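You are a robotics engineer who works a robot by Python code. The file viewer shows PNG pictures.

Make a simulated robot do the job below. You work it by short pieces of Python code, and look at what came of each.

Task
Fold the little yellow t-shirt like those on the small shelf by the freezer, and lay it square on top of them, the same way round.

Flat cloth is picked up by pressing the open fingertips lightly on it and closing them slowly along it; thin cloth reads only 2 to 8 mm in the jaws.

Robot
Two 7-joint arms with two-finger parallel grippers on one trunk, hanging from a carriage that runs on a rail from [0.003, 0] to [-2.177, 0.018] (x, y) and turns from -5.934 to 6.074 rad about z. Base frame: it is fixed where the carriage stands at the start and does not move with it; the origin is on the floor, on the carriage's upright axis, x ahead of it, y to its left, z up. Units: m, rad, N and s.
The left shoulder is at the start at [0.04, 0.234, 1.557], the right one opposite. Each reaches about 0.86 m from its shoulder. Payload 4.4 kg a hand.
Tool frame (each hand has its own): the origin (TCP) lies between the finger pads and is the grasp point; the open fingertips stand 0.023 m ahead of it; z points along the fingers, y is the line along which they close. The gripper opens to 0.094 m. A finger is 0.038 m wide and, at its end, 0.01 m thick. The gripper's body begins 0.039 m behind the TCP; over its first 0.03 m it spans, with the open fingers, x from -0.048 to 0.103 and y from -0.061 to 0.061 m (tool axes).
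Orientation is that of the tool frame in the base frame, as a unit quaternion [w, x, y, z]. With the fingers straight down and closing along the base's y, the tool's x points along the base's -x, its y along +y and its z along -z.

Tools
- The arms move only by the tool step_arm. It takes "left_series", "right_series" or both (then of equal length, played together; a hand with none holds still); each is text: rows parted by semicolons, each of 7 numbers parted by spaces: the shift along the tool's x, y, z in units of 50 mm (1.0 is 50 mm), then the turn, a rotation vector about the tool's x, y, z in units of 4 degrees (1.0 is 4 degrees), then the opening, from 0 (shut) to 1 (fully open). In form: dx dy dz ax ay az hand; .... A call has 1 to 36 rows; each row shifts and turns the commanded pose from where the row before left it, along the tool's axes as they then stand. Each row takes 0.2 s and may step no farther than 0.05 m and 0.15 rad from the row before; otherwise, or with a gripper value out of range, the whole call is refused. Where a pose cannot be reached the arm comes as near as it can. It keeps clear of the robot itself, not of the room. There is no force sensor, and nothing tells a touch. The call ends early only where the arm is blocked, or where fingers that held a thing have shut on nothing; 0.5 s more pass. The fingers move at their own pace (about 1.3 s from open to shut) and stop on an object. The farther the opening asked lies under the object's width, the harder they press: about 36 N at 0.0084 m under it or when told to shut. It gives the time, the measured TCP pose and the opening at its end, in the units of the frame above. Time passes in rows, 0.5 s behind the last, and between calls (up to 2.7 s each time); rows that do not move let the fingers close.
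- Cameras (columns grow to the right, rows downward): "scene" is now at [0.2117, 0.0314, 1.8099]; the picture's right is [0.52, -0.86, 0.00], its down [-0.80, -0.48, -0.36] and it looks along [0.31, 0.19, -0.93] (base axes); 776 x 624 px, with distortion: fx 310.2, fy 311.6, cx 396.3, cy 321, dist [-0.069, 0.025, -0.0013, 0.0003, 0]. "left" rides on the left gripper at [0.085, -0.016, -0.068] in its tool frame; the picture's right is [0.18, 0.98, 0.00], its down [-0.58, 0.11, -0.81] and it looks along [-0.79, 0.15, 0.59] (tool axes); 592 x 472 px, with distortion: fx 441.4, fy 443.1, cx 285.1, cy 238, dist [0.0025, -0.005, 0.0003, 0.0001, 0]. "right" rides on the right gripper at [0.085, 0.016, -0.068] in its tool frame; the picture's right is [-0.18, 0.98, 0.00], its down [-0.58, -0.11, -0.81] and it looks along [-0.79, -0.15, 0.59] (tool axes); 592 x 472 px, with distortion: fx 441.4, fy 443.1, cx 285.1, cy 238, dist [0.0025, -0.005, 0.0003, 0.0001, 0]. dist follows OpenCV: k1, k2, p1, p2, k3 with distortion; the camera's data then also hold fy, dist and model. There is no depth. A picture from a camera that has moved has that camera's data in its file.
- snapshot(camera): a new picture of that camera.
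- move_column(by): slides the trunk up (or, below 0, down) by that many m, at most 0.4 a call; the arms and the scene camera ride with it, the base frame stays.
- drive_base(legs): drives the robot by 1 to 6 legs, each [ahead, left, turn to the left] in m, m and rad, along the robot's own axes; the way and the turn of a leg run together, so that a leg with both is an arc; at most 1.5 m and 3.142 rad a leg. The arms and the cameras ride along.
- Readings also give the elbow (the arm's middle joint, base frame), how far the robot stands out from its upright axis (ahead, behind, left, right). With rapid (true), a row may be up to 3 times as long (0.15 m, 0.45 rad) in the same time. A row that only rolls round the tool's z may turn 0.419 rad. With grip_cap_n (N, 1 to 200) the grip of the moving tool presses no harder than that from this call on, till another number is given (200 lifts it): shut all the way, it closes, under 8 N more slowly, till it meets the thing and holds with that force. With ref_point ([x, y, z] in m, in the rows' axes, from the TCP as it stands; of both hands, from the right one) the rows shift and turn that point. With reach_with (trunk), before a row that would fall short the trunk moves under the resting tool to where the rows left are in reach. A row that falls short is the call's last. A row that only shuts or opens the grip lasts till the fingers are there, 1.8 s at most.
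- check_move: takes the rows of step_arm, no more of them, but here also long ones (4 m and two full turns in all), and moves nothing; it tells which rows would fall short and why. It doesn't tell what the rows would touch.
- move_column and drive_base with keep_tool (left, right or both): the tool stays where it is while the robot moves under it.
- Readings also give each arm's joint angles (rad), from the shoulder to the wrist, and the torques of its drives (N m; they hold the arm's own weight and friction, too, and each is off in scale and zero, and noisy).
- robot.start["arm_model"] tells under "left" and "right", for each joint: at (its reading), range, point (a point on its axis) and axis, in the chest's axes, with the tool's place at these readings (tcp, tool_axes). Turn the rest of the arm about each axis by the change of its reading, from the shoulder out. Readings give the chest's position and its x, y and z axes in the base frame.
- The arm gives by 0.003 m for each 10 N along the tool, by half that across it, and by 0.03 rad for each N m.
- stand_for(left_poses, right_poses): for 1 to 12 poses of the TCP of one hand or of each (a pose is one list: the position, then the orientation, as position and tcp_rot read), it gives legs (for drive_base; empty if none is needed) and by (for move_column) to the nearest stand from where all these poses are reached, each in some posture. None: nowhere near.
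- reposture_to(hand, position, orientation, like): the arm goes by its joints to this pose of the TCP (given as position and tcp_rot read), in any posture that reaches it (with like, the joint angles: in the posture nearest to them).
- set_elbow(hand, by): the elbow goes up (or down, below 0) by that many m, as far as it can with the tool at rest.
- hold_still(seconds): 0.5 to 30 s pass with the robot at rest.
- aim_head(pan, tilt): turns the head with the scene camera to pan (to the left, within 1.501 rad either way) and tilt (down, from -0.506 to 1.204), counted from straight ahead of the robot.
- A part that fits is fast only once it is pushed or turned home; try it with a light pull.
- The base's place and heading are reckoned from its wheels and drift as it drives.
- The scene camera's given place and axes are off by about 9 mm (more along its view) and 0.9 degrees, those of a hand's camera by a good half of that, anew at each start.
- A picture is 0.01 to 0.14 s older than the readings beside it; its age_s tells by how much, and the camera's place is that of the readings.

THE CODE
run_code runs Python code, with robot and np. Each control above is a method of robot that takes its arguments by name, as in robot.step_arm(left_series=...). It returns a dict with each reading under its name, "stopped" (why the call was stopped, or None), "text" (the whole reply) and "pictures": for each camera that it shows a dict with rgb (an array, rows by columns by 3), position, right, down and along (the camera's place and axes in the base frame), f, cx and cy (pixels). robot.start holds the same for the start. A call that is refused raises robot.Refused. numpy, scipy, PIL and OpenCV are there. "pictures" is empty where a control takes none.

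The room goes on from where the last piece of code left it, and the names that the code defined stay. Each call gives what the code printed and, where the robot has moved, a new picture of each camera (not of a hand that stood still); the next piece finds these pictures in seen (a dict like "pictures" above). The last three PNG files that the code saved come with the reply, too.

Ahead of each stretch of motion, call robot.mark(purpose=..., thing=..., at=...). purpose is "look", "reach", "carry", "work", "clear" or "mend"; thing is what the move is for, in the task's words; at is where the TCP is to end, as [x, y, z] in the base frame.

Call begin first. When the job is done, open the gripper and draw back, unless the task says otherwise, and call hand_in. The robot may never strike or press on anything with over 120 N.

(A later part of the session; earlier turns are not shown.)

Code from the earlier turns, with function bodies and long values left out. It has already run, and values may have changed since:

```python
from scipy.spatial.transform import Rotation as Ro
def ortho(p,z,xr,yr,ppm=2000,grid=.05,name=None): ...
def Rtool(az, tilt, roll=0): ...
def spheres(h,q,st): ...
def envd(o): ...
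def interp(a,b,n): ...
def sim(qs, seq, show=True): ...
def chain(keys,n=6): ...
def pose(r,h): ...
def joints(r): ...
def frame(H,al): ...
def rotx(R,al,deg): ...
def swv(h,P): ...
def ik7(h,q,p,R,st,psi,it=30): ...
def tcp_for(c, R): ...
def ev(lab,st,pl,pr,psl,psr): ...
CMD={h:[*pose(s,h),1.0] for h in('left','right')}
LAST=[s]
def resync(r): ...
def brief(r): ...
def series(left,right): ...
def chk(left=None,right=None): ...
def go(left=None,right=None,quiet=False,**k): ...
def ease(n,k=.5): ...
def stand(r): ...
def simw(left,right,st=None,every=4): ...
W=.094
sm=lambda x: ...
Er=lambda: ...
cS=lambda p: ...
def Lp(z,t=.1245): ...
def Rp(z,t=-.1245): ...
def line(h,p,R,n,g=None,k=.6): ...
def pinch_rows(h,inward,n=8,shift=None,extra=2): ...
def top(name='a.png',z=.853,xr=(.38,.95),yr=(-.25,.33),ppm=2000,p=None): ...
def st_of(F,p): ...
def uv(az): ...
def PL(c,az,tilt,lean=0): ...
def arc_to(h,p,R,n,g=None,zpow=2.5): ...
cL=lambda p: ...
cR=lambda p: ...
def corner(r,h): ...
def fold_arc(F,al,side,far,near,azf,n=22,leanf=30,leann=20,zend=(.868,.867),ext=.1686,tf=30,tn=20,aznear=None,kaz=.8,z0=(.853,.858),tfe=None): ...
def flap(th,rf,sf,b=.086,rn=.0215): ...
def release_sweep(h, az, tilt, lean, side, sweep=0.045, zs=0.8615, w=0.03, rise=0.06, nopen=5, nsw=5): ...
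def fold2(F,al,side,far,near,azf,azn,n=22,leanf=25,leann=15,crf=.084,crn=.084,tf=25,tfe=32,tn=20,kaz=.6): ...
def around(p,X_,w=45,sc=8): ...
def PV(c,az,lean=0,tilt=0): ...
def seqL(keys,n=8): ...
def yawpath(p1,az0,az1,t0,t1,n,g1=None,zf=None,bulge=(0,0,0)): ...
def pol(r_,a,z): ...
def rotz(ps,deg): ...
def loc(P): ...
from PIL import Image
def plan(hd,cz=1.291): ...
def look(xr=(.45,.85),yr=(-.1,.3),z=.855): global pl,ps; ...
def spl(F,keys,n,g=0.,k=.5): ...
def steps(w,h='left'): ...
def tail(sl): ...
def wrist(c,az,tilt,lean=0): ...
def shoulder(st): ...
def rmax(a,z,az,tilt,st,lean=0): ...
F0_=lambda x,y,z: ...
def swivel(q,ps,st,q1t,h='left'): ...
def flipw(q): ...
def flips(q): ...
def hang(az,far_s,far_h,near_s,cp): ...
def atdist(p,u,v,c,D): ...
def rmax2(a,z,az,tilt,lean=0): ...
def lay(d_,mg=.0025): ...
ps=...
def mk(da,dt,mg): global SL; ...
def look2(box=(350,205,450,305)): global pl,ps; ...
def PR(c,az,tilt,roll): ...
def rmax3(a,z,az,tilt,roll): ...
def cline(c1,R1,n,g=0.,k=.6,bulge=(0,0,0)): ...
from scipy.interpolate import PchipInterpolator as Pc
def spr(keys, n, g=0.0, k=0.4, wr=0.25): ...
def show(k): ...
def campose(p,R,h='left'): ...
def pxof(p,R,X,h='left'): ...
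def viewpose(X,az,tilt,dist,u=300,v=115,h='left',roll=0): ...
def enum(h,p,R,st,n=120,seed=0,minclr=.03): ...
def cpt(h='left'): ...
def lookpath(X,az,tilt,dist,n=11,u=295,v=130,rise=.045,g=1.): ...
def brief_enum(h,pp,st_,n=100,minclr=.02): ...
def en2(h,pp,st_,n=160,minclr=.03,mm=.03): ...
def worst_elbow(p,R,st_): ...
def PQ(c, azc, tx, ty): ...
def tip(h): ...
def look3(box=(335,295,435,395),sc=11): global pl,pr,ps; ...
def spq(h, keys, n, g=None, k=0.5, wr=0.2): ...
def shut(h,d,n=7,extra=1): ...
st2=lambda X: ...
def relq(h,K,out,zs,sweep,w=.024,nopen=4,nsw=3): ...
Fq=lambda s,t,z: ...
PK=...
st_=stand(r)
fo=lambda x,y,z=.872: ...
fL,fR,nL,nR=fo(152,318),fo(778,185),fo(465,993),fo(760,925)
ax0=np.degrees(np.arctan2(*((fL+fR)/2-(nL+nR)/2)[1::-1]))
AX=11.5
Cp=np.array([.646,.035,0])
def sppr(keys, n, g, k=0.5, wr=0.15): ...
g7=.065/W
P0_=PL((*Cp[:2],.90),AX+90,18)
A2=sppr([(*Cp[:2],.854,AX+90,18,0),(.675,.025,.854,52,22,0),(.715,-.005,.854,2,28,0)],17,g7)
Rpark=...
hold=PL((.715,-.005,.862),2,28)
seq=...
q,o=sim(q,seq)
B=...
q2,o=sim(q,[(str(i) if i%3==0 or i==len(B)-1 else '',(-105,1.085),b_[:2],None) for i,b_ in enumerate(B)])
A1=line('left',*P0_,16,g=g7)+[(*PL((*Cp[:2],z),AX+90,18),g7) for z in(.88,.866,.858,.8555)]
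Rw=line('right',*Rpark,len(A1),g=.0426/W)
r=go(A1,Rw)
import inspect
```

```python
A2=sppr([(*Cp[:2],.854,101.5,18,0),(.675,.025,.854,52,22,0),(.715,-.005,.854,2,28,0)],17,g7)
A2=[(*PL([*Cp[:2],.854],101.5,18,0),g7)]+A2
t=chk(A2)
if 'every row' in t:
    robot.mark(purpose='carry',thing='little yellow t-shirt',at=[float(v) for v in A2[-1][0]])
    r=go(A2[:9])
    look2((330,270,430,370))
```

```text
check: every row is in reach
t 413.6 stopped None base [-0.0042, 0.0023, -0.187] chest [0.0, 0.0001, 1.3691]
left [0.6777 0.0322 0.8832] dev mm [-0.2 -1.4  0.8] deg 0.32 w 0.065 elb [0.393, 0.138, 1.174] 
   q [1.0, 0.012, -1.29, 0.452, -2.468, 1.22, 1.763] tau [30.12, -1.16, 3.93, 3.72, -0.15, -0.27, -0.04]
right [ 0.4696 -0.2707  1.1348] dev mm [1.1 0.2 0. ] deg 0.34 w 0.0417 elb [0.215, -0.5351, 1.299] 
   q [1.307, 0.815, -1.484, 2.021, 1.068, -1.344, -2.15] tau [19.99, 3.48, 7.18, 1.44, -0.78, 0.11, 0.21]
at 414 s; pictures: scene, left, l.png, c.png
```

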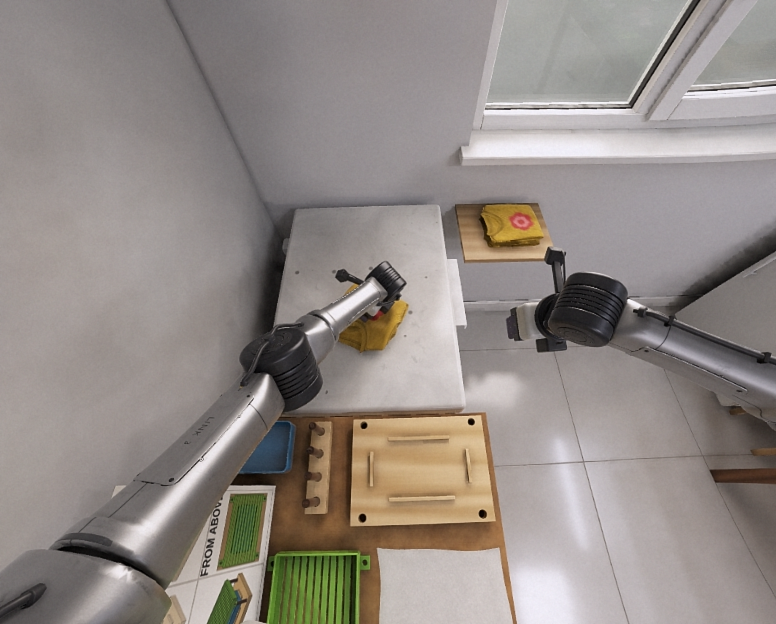

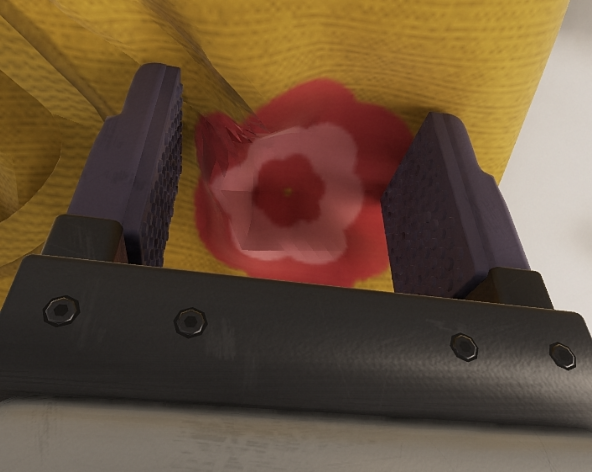

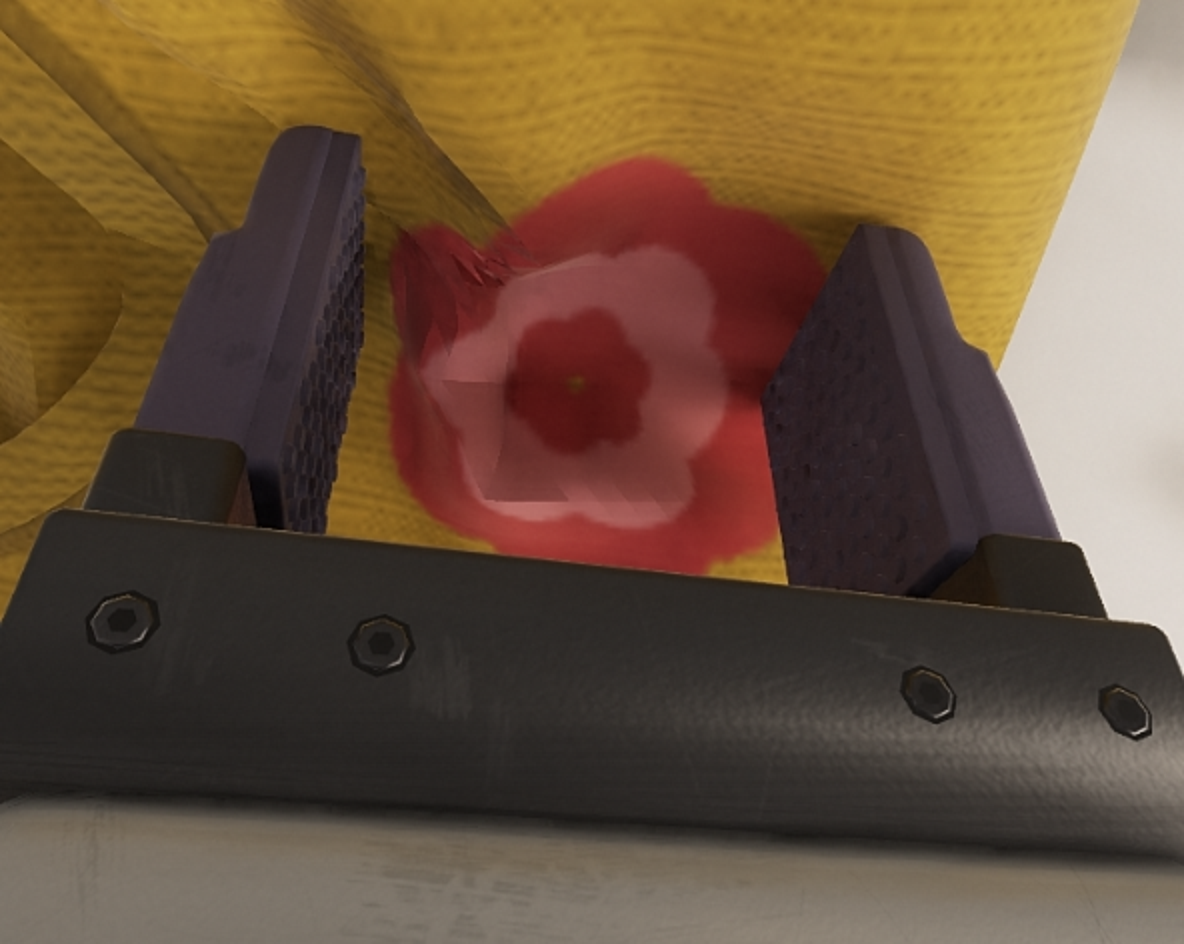

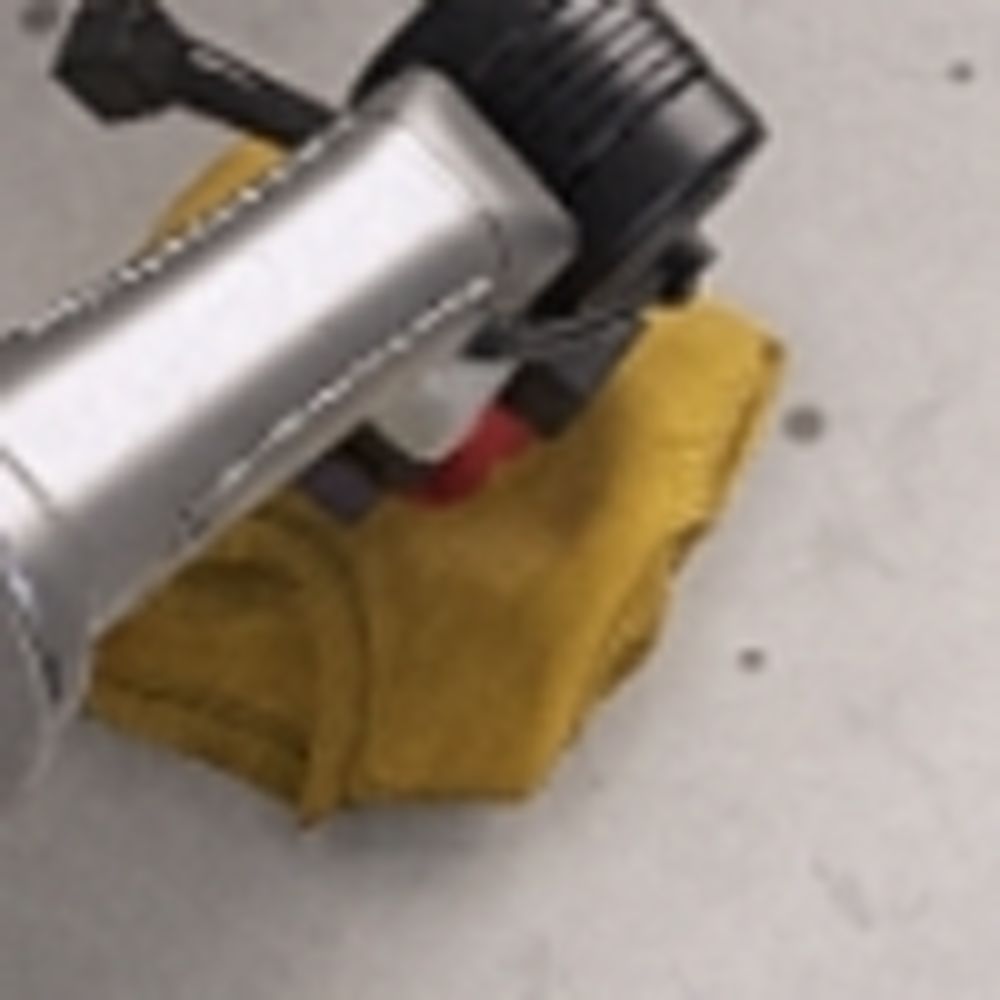

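```python
r=go(A2[9:])
look2((330,260,430,360))
```

```text
t 416.0 stopped None base [-0.0042, 0.0023, -0.187] chest [0.0001, 0.0, 1.3691]
left [ 0.721 -0.006  0.884] dev mm [ 0.  -1.2  0.8] deg 0.36 w 0.065 elb [0.394, 0.141, 1.175] 
   q [1.011, 0.023, -1.382, 0.436, -2.398, 0.785, 0.915] tau [30.4, -1.05, 3.83, 3.56, -0.15, -0.4, 0.04]
right [ 0.4697 -0.2708  1.1348] dev mm [1.2 0.1 0. ] deg 0.34 w 0.0417 elb [0.215, -0.5351, 1.299] 
   q [1.307, 0.815, -1.484, 2.021, 1.068, -1.344, -2.15] tau [19.77, 3.7, 6.82, 1.23, -0.8, 0.14, 0.16]
at 416 s; pictures: scene, left, l.png, c.png
```

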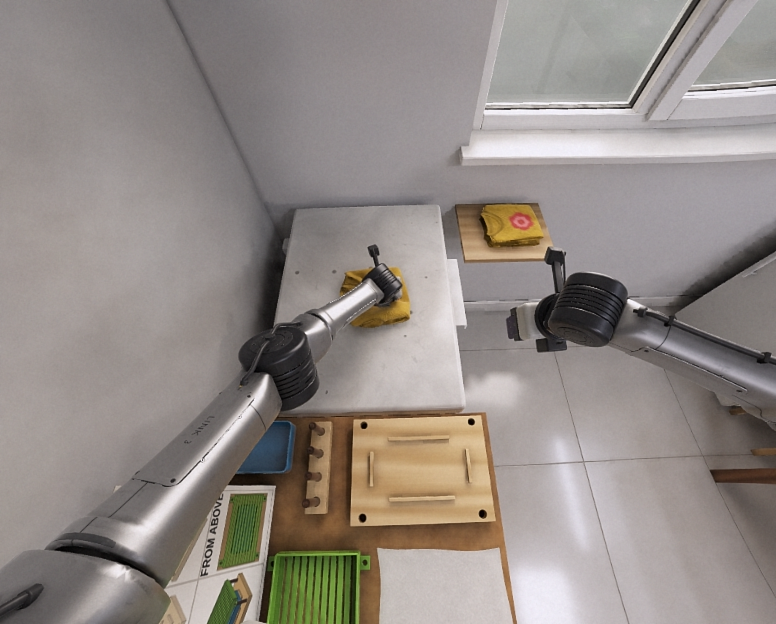

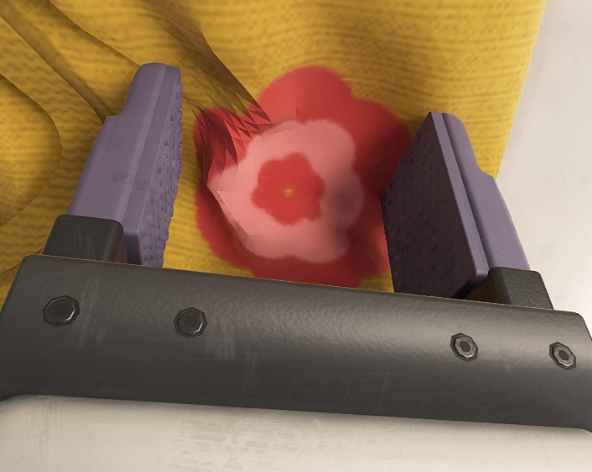

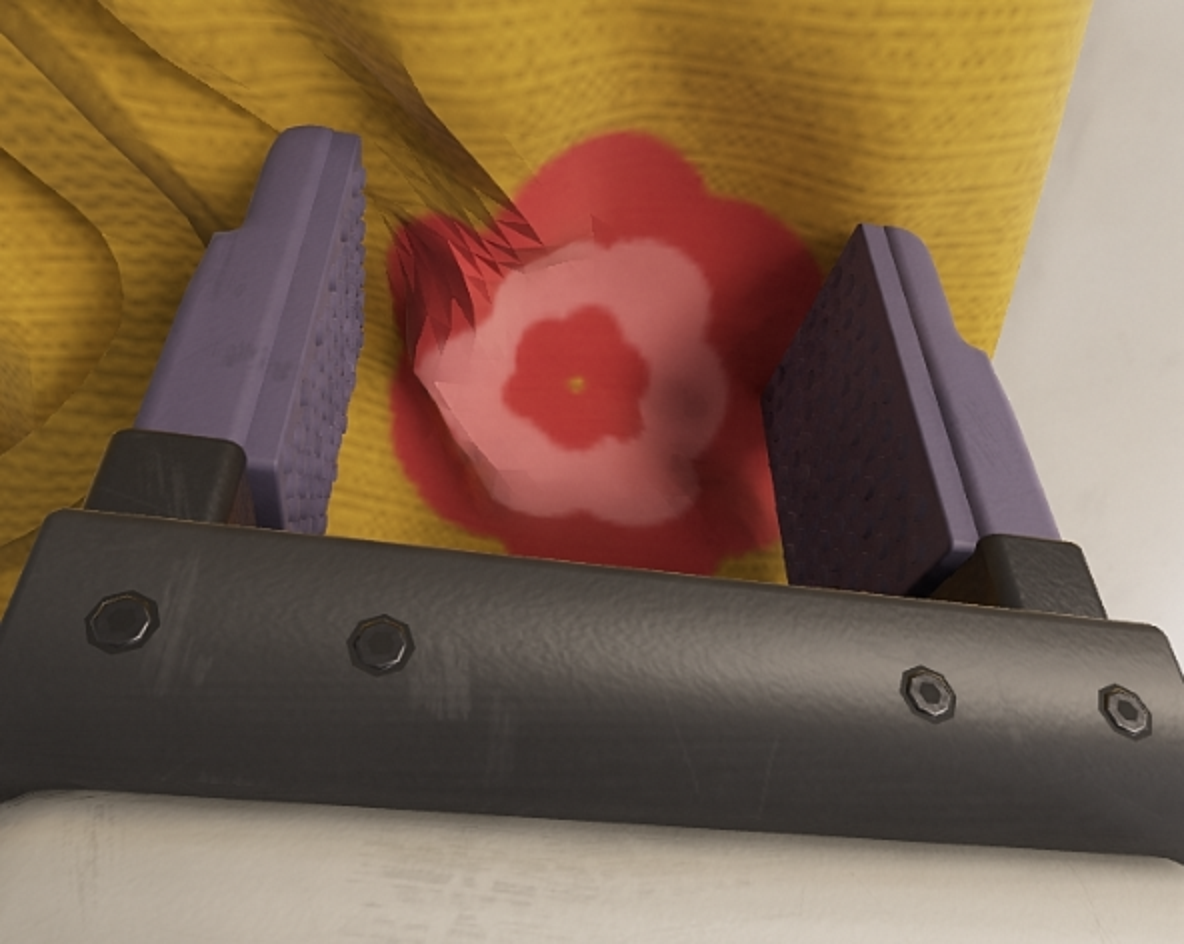

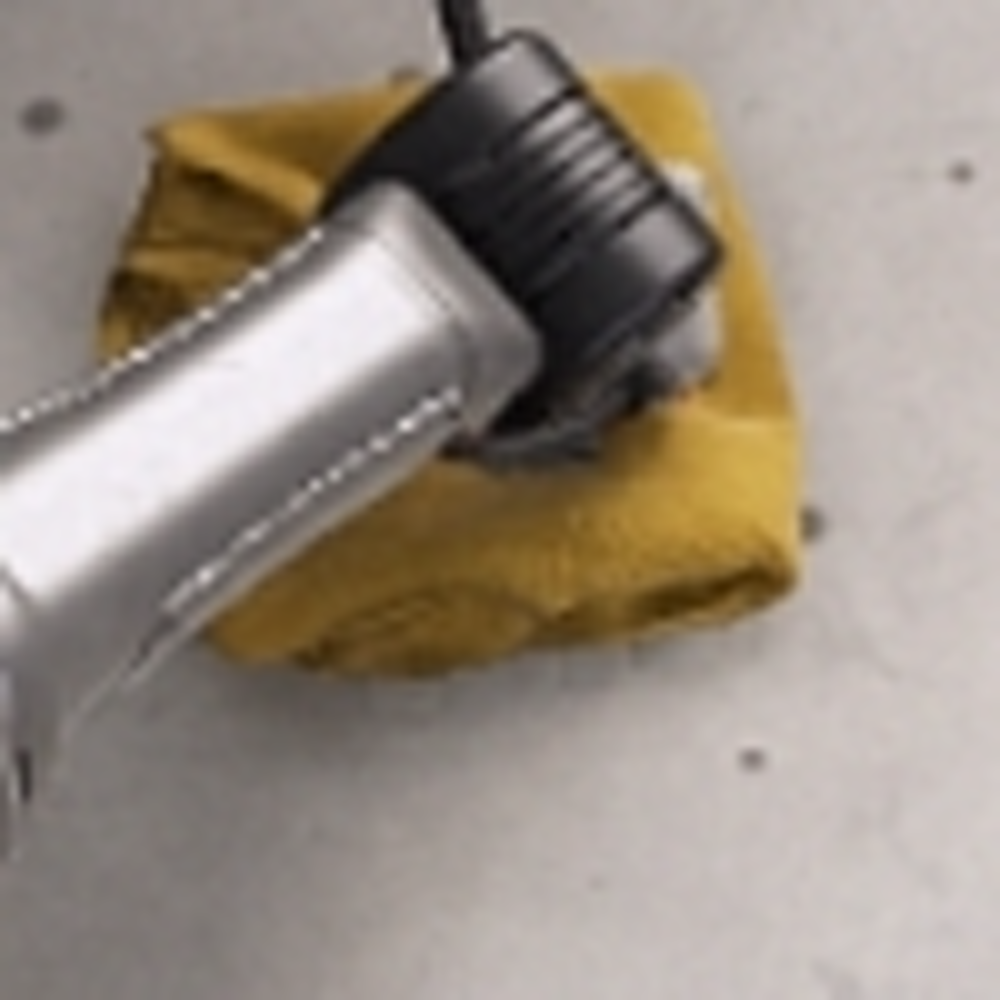

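```python
ortho(ps,.865,(.58,.86),(-.12,.18),3000,.05,'o.png')
ortho(ps,.829,(.88,1.18),(-.62,-.28),3000,.05,'o2.png')
r=LAST[0]
print(stand(r))
pose0=PL([.715,-.005,.862],2,28,0)
seq=[('%d'%h,(h,1.369),pose0,None) for h in range(-12,-72,-6)]+[('z%.2f'%z,(-70,z),pose0,None) for z in np.linspace(1.369,1.085,7)]+[('%d'%h,(h,1.085),pose0,None) for h in range(-75,-106,-5)]
q,o=sim(joints(r),seq)
```

```text
(np.float64(-10.714310768946394), 1.3691)
-12     err 0.000 0.000 arms 0.258 L lid 0.067 R table 0.234 elb [0.4  0.16 1.17] [ 0.2  -0.54  1.3 ] [ 1.   0.1 -1.4  0.6 -2.4  0.8  1. ] [ 1.3  0.8 -1.5  2.   1.1 -1.3 -2.2]
-18     err 0.000 0.000 arms 0.306 L lid 0.067 R table 0.235 elb [0.43 0.2  1.17] [ 0.15 -0.56  1.3 ] [ 1.   0.3 -1.4  0.8 -2.5  0.9  1.1] [ 1.3  0.8 -1.5  2.   1.1 -1.3 -2.2]
-24     err 0.000 0.000 arms 0.345 L lid 0.067 R table 0.247 elb [0.45 0.22 1.17] [ 0.09 -0.57  1.3 ] [ 0.9  0.5 -1.4  1.  -2.5  1.   1.2] [ 1.3  0.8 -1.5  2.   1.1 -1.3 -2.2]
-30     err 0.000 0.000 arms 0.345 L lid 0.067 R table 0.266 elb [0.47 0.23 1.18] [ 0.03 -0.58  1.3 ] [ 0.9  0.6 -1.4  1.1 -2.5  1.   1.3] [ 1.3  0.8 -1.5  2.   1.1 -1.3 -2.2]
-36     err 0.000 0.000 arms 0.345 L lid 0.067 R table 0.287 elb [0.49 0.24 1.18] [-0.03 -0.58  1.3 ] [ 0.8  0.8 -1.3  1.2 -2.5  1.   1.4] [ 1.3  0.8 -1.5  2.   1.1 -1.3 -2.2]
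-42     err 0.000 0.000 arms 0.345 L lid 0.067 R table 0.306 elb [0.51 0.24 1.2 ] [-0.09 -0.57  1.3 ] [ 0.8  0.9 -1.3  1.3 -2.5  1.   1.5] [ 1.3  0.8 -1.5  2.   1.1 -1.3 -2.2]
-48     err 0.000 0.000 arms 0.345 L lid 0.067 R table 0.324 elb [0.53 0.24 1.22] [-0.15 -0.56  1.3 ] [ 0.7  1.1 -1.3  1.4 -2.5  0.9  1.6] [ 1.3  0.8 -1.5  2.   1.1 -1.3 -2.2]
-54     err 0.000 0.000 arms 0.345 L lid 0.067 R table 0.338 elb [0.55 0.23 1.24] [-0.21 -0.54  1.3 ] [ 0.6  1.2 -1.3  1.5 -2.5  0.9  1.7] [ 1.3  0.8 -1.5  2.   1.1 -1.3 -2.2]
-60     err 0.000 0.000 arms 0.345 L lid 0.067 R table 0.348 elb [0.56 0.2  1.27] [-0.27 -0.51  1.3 ] [ 0.5  1.3 -1.3  1.5 -2.5  0.8  1.9] [ 1.3  0.8 -1.5  2.   1.1 -1.3 -2.2]
-66     err 0.000 0.000 arms 0.345 L lid 0.067 R table 0.353 elb [0.58 0.17 1.3 ] [-0.32 -0.48  1.3 ] [ 0.4  1.4 -1.3  1.6 -2.6  0.7  2. ] [ 1.3  0.8 -1.5  2.   1.1 -1.3 -2.2]
z1.37   err 0.000 0.000 arms 0.345 L lid 0.067 R table 0.355 elb [0.59 0.15 1.32] [-0.35 -0.46  1.3 ] [ 0.3  1.5 -1.4  1.6 -2.6  0.7  2.2] [ 1.3  0.8 -1.5  2.   1.1 -1.3 -2.2]
z1.32   err 0.000 0.000 arms 0.345 L lid 0.067 R table 0.321 elb [0.59 0.16 1.31] [-0.35 -0.46  1.25] [ 0.4  1.6 -1.4  1.7 -2.6  0.7  2.1] [ 1.3  0.8 -1.5  2.   1.1 -1.3 -2.2]
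z1.27   err 0.000 0.000 arms 0.345 L lid 0.067 R table 0.278 elb [0.59 0.17 1.3 ] [-0.35 -0.46  1.2 ] [ 0.4  1.7 -1.3  1.8 -2.5  0.7  2.1] [ 1.3  0.8 -1.5  2.   1.1 -1.3 -2.2]
z1.23   err 0.000 0.000 arms 0.345 L lid 0.067 R table 0.232 elb [0.58 0.18 1.29] [-0.35 -0.46  1.16] [ 0.4  1.8 -1.3  1.9 -2.4  0.7  2. ] [ 1.3  0.8 -1.5  2.   1.1 -1.3 -2.2]
z1.18   err 0.000 0.000 arms 0.345 L lid 0.067 R table 0.186 elb [0.56 0.2  1.28] [-0.35 -0.46  1.11] [ 0.4  1.9 -1.2  2.  -2.3  0.8  1.9] [ 1.3  0.8 -1.5  2.   1.1 -1.3 -2.2]
z1.13   err 0.000 0.000 arms 0.345 L lid 0.067 R table 0.141 elb [0.55 0.2  1.26] [-0.35 -0.46  1.06] [ 0.4  2.  -1.2  2.  -2.1  0.8  1.8] [ 1.3  0.8 -1.5  2.   1.1 -1.3 -2.2]
z1.08   err 0.000 0.000 arms 0.345 L lid 0.067 R table 0.095 elb [0.53 0.21 1.25] [-0.35 -0.46  1.01] [ 0.4  2.1 -1.1  2.1 -2.   0.8  1.7] [ 1.3  0.8 -1.5  2.   1.1 -1.3 -2.2]
-75     err 0.000 0.000 arms 0.345 L lid 0.067 R table 0.088 elb [0.52 0.18 1.27] [-0.39 -0.43  1.01] [ 0.5  2.2 -1.3  2.1 -2.   0.7  1.8] [ 1.3  0.8 -1.5  2.   1.1 -1.3 -2.2]
-80     err 0.000 0.000 arms 0.345 L lid 0.067 R table 0.082 elb [0.52 0.15 1.29] [-0.42 -0.39  1.01] [ 0.5  2.3 -1.4  2.1 -2.   0.6  1.8] [ 1.3  0.8 -1.5  2.   1.1 -1.3 -2.2]
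-85     err 0.000 0.000 arms 0.345 L lid 0.067 R table 0.074 elb [0.51 0.13 1.3 ] [-0.46 -0.35  1.01] [ 0.5  2.4 -1.6  2.1 -2.1  0.5  1.8] [ 1.3  0.8 -1.5  2.   1.1 -1.3 -2.2]
-90     err 0.000 0.000 arms 0.345 L lid 0.067 R table 0.067 elb [0.5  0.11 1.3 ] [-0.49 -0.31  1.01] [ 0.6  2.4 -1.7  2.1 -2.1  0.4  1.8] [ 1.3  0.8 -1.5  2.   1.1 -1.3 -2.2]
-95     err 0.000 0.000 arms 0.345 L lid 0.067 R table 0.054 elb [0.49 0.09 1.31] [-0.51 -0.27  1.01] [ 0.6  2.5 -1.9  2.  -2.1  0.3  1.8] [ 1.3  0.8 -1.5  2.   1.1 -1.3 -2.2]
-100    err 0.000 0.000 arms 0.345 L lid 0.067 R table 0.053 elb [0.49 0.06 1.31] [-0.53 -0.22  1.01] [ 0.6  2.5 -2.   2.  -2.1  0.3  1.8] [ 1.3  0.8 -1.5  2.   1.1 -1.3 -2.2]
-105    err 0.000 0.000 arms 0.345 L lid 0.067 R table 0.053 elb [0.49 0.02 1.32] [-0.55 -0.17  1.01] [ 0.6  2.5 -2.2  2.  -2.4  0.1  2.2] [ 1.3  0.8 -1.5  2.   1.1 -1.3 -2.2]
at 416 s; pictures: o.png, o2.png
```

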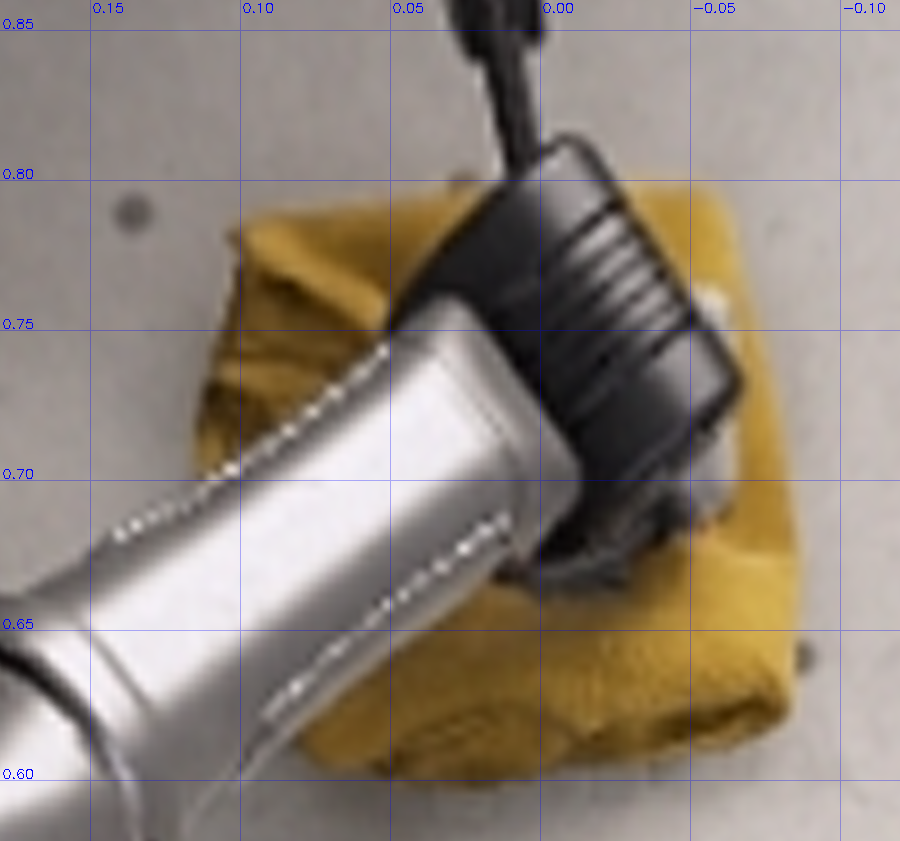

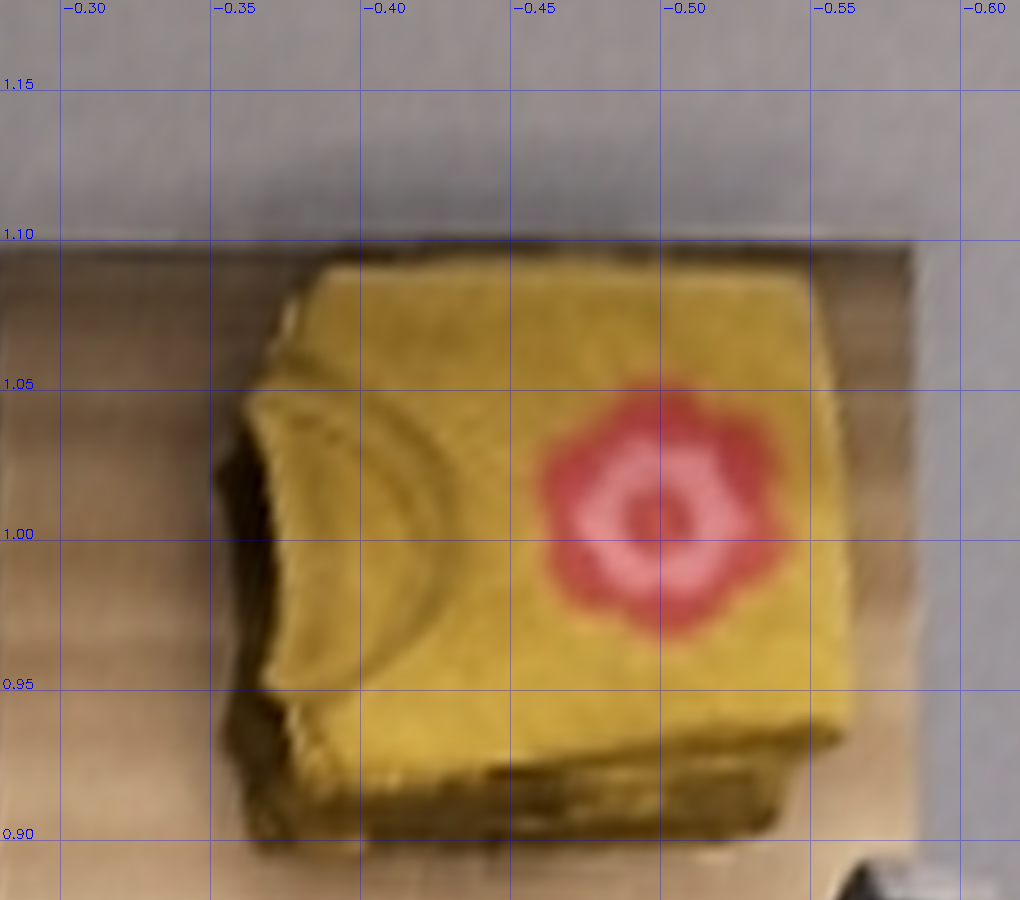

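```python
up=[(*PL([.715,-.005,.858],2,28,0),g7),(*PL([.715,-.005,.862],2,28,0),g7)]
robot.mark(purpose='carry',thing='little yellow t-shirt',at=[float(v) for v in up[-1][0]])
r=go(up,quiet=True)
h0=r['robot x, y, heading'][2]
r=robot.drive_base(legs=[[0,0,float(np.radians(-70)-h0)]],keep_tool='left');LAST[0]=r;brief(r);print(r['text'][:300])
```

```text
t 425.9 stopped None base [-0.0001, -0.004, -1.22] chest [0.0, 0.0, 1.3685]
left [ 0.7205 -0.0079  0.8909] dev mm [-0.5 -3.1 -0.3] deg 0.49 w 0.065 elb [0.591, 0.146, 1.316] 
   q [0.22, 1.501, -1.262, 1.609, -2.628, 0.667, 2.183] tau [5.99, 15.26, 6.34, -0.37, -0.24, 0.29, 0.0]
right [ 0.0045 -0.5421  1.1347] dev mm [-464.  -271.2   -0.1] deg 59.80 w 0.0417 elb [-0.352, -0.456, 1.298] 
   q [1.307, 0.815, -1.484, 2.021, 1.07, -1.346, -2.15] tau [19.99, 3.75, 6.89, 1.12, -0.77, 0.06, 0.18]
time_s: 425.9
left_position: [0.7205, -0.0079, 0.8909]
left_tcp_rot: [-0.002, 0.97, 0.014, 0.244]
left_gripper_width: 0.065
left_joint angles: [0.22, 1.501, -1.262, 1.609, -2.628, 0.667, 2.183]
left_joint torques: [5.99, 15.26, 6.34, -0.37, -0.24, 0.29, 0.0]
left_elbow: [0.591, 0.146, 1.316]
right_p
at 426 s; pictures: scene, right, left
```

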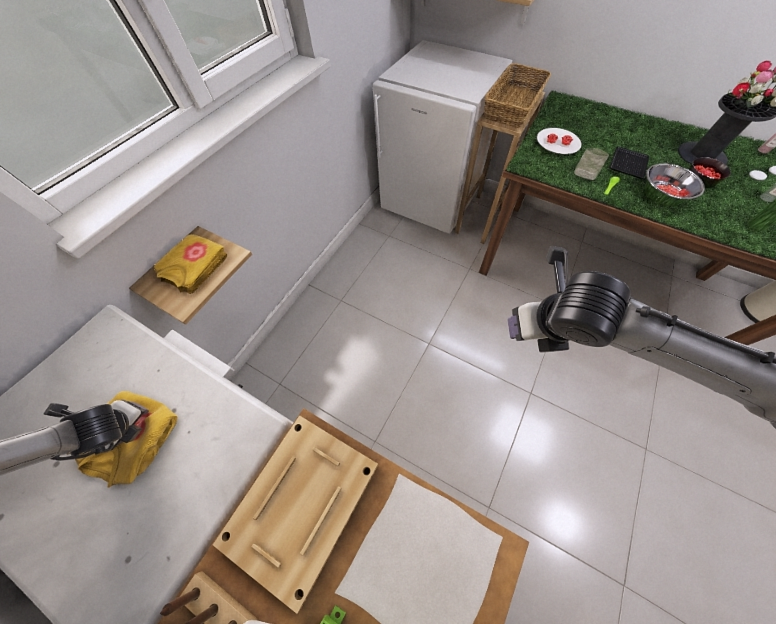

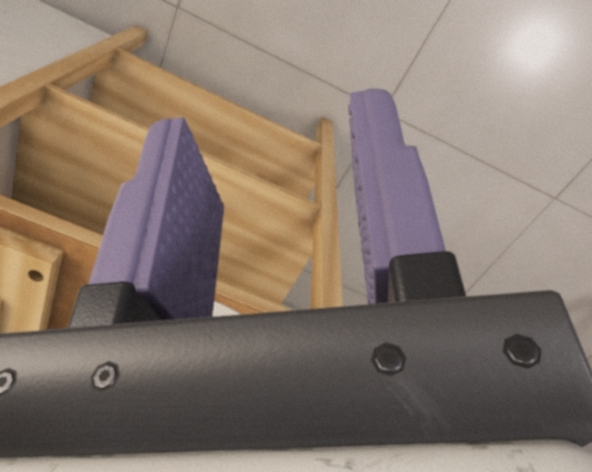

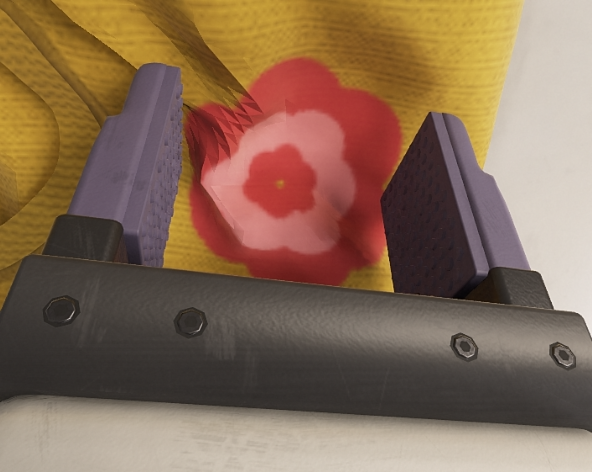

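```python
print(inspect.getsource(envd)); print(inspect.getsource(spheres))
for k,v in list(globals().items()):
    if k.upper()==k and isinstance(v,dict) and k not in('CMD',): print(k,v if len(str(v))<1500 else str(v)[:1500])
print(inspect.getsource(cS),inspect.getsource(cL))
pr=seen['right']
Image.fromarray(pr['rgb']).resize((1184,944)).save('r.png')
```

```text
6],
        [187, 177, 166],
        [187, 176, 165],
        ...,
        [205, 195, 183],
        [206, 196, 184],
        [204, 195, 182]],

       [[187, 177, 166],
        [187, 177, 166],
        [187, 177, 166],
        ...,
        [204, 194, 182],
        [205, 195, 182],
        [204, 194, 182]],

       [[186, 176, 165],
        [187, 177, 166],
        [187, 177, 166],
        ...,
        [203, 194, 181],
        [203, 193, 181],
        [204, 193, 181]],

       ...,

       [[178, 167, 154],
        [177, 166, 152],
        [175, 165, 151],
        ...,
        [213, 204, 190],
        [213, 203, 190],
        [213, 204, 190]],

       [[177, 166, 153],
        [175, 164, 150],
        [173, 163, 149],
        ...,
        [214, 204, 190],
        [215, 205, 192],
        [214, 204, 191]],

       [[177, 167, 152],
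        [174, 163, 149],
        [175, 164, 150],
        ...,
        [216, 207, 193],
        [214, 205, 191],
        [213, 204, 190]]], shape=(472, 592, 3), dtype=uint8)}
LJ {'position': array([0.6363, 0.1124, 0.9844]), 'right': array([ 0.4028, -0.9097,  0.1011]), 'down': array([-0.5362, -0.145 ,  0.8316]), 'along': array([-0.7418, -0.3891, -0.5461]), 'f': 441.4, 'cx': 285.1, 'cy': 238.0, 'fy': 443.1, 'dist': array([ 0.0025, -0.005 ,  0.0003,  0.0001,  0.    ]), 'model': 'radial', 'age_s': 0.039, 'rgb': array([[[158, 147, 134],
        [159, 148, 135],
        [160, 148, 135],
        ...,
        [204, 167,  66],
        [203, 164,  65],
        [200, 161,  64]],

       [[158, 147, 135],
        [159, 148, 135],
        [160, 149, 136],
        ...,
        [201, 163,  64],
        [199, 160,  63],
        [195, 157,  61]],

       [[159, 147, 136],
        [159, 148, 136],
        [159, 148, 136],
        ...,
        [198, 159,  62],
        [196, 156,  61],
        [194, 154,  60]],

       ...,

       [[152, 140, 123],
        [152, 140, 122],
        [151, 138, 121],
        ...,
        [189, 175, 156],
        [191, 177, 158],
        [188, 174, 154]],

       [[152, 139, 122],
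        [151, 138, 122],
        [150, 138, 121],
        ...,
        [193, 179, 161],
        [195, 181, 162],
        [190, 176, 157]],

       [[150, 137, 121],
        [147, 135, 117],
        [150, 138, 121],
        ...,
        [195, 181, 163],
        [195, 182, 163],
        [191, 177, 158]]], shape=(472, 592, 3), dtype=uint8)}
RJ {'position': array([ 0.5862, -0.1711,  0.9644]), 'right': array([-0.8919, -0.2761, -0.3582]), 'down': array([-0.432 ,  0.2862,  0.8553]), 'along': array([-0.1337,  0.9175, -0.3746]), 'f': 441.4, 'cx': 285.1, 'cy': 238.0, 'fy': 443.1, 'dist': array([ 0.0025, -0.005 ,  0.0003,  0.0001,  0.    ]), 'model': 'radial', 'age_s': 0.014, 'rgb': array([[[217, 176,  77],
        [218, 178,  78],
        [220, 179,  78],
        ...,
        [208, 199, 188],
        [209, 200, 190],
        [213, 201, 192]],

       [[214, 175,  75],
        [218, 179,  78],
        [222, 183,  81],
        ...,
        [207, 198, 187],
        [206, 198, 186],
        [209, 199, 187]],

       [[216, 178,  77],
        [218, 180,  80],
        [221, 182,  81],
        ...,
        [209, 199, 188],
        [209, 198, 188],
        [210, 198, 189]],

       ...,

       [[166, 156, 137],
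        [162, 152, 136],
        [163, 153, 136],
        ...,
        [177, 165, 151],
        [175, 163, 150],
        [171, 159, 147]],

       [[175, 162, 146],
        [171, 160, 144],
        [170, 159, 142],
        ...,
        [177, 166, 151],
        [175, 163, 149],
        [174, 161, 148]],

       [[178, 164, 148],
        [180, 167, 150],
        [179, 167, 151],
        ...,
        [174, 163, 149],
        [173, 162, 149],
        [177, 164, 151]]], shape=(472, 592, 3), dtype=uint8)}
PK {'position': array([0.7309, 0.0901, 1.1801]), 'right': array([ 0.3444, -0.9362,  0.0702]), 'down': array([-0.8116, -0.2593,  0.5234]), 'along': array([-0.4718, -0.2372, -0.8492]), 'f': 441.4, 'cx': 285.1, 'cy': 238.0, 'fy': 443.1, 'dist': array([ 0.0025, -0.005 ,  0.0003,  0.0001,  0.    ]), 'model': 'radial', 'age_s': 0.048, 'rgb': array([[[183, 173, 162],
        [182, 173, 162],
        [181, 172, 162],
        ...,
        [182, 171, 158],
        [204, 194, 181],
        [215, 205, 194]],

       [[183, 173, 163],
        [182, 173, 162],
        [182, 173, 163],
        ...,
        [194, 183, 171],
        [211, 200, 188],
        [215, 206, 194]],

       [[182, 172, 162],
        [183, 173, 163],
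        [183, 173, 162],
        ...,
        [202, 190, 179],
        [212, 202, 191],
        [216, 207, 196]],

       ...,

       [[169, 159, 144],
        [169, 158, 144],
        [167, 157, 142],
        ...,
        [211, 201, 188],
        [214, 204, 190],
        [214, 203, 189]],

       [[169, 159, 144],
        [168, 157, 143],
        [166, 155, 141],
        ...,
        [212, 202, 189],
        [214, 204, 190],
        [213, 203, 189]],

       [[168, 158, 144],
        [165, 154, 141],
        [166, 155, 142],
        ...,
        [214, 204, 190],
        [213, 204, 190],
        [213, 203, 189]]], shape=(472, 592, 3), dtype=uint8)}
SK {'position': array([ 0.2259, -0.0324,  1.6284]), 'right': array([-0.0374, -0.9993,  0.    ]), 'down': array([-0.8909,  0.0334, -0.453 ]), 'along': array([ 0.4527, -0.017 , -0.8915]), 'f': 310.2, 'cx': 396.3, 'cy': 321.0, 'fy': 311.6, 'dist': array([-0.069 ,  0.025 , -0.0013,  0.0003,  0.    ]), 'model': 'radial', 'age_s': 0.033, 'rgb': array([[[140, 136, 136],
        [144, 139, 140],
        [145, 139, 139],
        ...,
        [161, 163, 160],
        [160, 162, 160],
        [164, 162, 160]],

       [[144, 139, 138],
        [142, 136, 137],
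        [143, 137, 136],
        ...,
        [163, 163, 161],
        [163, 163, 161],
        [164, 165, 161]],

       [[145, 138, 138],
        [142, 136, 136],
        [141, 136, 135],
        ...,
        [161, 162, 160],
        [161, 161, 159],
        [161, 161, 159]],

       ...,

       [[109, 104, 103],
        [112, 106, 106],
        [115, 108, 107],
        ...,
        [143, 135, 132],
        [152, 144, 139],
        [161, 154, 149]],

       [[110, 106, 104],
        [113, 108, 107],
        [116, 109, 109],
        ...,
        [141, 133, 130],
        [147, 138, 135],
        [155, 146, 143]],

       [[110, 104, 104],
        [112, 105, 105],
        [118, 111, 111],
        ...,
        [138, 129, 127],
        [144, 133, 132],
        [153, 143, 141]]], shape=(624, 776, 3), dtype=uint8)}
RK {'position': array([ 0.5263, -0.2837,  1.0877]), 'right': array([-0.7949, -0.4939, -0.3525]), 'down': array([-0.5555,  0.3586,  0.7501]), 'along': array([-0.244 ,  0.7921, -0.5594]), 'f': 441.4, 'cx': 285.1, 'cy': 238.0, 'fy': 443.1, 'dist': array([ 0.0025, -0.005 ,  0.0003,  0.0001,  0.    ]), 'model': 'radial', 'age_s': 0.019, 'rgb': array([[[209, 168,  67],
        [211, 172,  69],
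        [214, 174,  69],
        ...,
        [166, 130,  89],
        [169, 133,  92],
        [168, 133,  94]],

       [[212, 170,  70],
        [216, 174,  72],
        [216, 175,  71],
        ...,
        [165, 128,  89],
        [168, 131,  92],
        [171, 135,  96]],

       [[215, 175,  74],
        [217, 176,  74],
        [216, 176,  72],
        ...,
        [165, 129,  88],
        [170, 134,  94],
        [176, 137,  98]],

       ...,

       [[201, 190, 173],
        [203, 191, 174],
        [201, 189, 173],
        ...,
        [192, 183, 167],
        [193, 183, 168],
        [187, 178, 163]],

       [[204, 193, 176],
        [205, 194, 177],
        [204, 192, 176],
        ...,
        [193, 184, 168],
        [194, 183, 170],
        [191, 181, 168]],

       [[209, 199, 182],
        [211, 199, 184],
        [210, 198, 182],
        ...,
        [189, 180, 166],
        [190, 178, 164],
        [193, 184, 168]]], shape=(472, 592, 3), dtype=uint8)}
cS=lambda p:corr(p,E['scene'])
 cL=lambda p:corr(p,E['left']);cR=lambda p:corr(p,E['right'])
at 426 s; pictures: r.png
```

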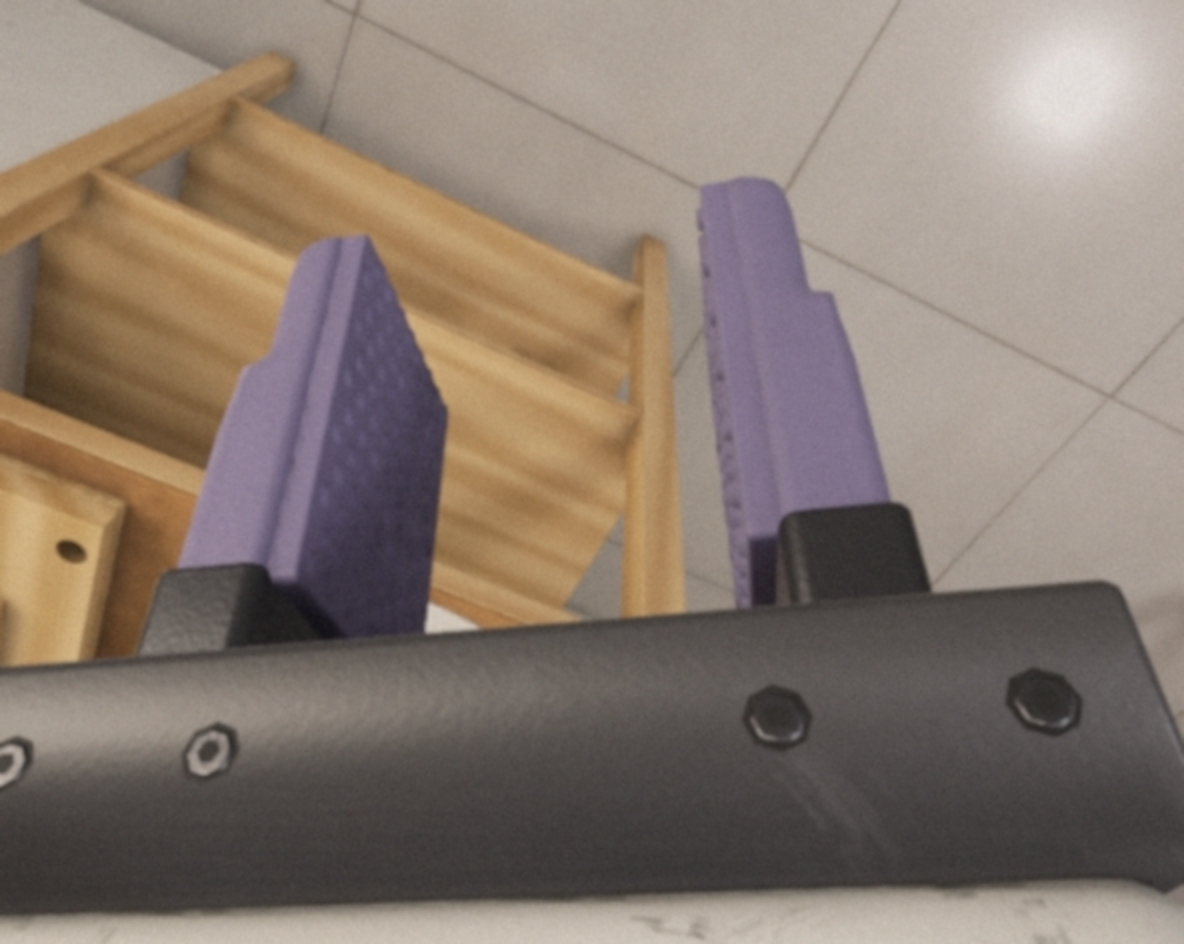

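```python
r=robot.move_column(by=float(1.087-LAST[0]['chest position'][2]),keep_tool='left');LAST[0]=r;brief(r)
if not r['stopped'] and abs(r['left_position'][2]-.891)<.005:
    h0=r['robot x, y, heading'][2]
    r=robot.drive_base(legs=[[0,0,float(np.radians(-105)-h0)]],keep_tool='left');LAST[0]=r;brief(r)
    if not r['stopped']:
        r2=robot.aim_head(pan=1.49,tilt=0.7);LAST[0]=r2
```

```text
t 430.6 stopped None base [-0.0002, -0.004, -1.22] chest [-0.0001, -0.0, 1.0879]
left [ 0.7203 -0.0079  0.8921] dev mm [-0.7 -3.1  0.9] deg 0.55 w 0.065 elb [0.529, 0.183, 1.273] 
   q [0.264, 2.166, -1.051, 2.059, -2.018, 0.675, 1.799] tau [3.81, 13.12, 7.02, -3.59, -0.28, 0.16, -0.02]
right [ 0.0044 -0.5419  0.854 ] dev mm [-464.1 -271.  -280.8] deg 59.80 w 0.0417 elb [-0.352, -0.456, 1.018] 
   q [1.307, 0.815, -1.484, 2.021, 1.07, -1.346, -2.15] tau [19.17, 3.35, 6.85, 1.18, -0.86, 0.14, 0.26]
t 436.1 stopped None base [-0.001, 0.0003, -1.836] chest [-0.0, -0.0002, 1.0866]
left [ 0.7208 -0.0056  0.8909] dev mm [-0.2 -0.8 -0.3] deg 0.26 w 0.065 elb [0.485, 0.023, 1.318] 
   q [0.627, 2.557, -2.169, 1.967, -2.351, 0.157, 2.065] tau [-15.78, 10.08, 2.4, -5.11, 0.01, 0.24, -0.08]
right [-0.3063 -0.4473  0.8534] dev mm [-774.8 -176.4 -281.4] deg 94.71 w 0.0417 elb [-0.55, -0.173, 1.017] 
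   q [1.309, 0.815, -1.484, 2.021, 1.072, -1.346, -2.15] tau [19.72, 3.42, 6.77, 1.33, -0.75, 0.06, 0.2]
at 438 s; pictures: scene, right
```

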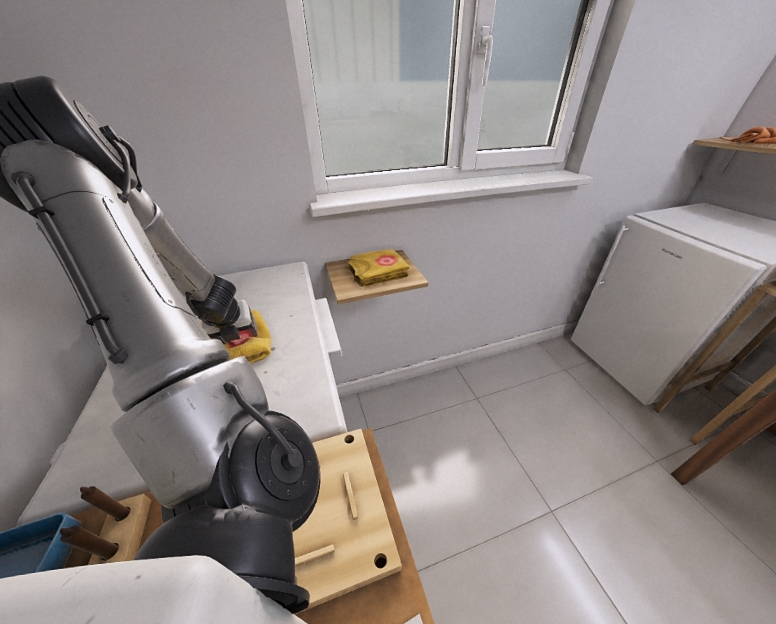

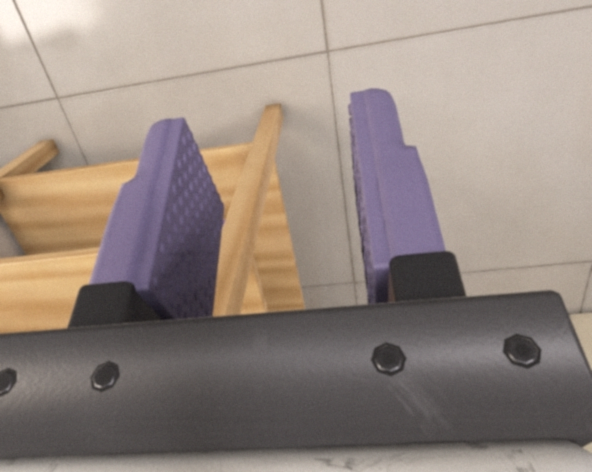

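```python
r=LAST[0];CMD['right'][0],CMD['right'][1]=pose(r,'right')
look2((330,220,440,320))
st=stand(r);print(st)
S0=cS(ps)
ortho(S0,.829,(.88,1.2),(-.62,-.28),3000,.05,'o2.png')
A3=[(*PL([.715,-.005,.857],2,28,0),g7),(*PL([.715,-.005,.854],2,28,0),g7)]+sppr([(.715,-.005,.854,2,28,0),(.85,-.06,.854,2,38,0),(1.0,-.10,.854,2,50,0)],12,g7)
chk(A3);simw(A3,None,every=2)
```

```text
(np.float64(-105.19505118601914), 1.0866)
check: every row is in reach
0       err 0.000 0.000 arms 0.345 L lid 0.062 R table 0.055 elb [0.49 0.02 1.31] [-0.55 -0.17  1.02] [ 0.6  2.5 -2.2  2.  -2.4  0.2  2.1] [ 1.3  0.8 -1.5  2.   1.1 -1.3 -2.2]
2       err 0.000 0.000 arms 0.345 L lid 0.059 R table 0.055 elb [0.5  0.02 1.31] [-0.55 -0.17  1.02] [ 0.6  2.5 -2.2  1.9 -2.4  0.2  2.1] [ 1.3  0.8 -1.5  2.   1.1 -1.3 -2.2]
4       err 0.000 0.000 arms 0.345 L lid 0.057 R table 0.055 elb [ 0.51 -0.    1.3 ] [-0.55 -0.17  1.02] [ 0.6  2.4 -2.1  1.8 -2.4  0.2  2.1] [ 1.3  0.8 -1.5  2.   1.1 -1.3 -2.2]
6       err 0.000 0.000 arms 0.345 L lid 0.055 R table 0.055 elb [ 0.53 -0.03  1.27] [-0.55 -0.17  1.02] [ 0.6  2.3 -2.1  1.6 -2.3  0.1  2.2] [ 1.3  0.8 -1.5  2.   1.1 -1.3 -2.2]
8       err 0.000 0.000 arms 0.345 L lid 0.052 R table 0.055 elb [ 0.55 -0.06  1.24] [-0.55 -0.17  1.02] [ 0.6  2.2 -2.1  1.4 -2.3  0.1  2.2] [ 1.3  0.8 -1.5  2.   1.1 -1.3 -2.2]
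10      err 0.000 0.000 arms 0.345 L lid 0.049 R table 0.055 elb [ 0.57 -0.1   1.21] [-0.55 -0.17  1.02] [ 0.6  2.1 -2.2  1.2 -2.2  0.   2.2] [ 1.3  0.8 -1.5  2.   1.1 -1.3 -2.2]
12      err 0.000 0.000 arms 0.345 L lid 0.046 R table 0.055 elb [ 0.58 -0.13  1.16] [-0.55 -0.17  1.02] [ 0.5  1.9 -2.3  1.  -2.1 -0.1  2.3] [ 1.3  0.8 -1.5  2.   1.1 -1.3 -2.2]
13      err 0.000 0.000 arms 0.345 L lid 0.045 R table 0.055 elb [ 0.59 -0.14  1.14] [-0.55 -0.17  1.02] [ 0.5  1.8 -2.4  0.9 -2.1 -0.1  2.4] [ 1.3  0.8 -1.5  2.   1.1 -1.3 -2.2]
worst [0.0002 0.    ] [0.3447 0.045  0.0549]
at 438 s; pictures: scene, l.png, c.png, o2.png
```

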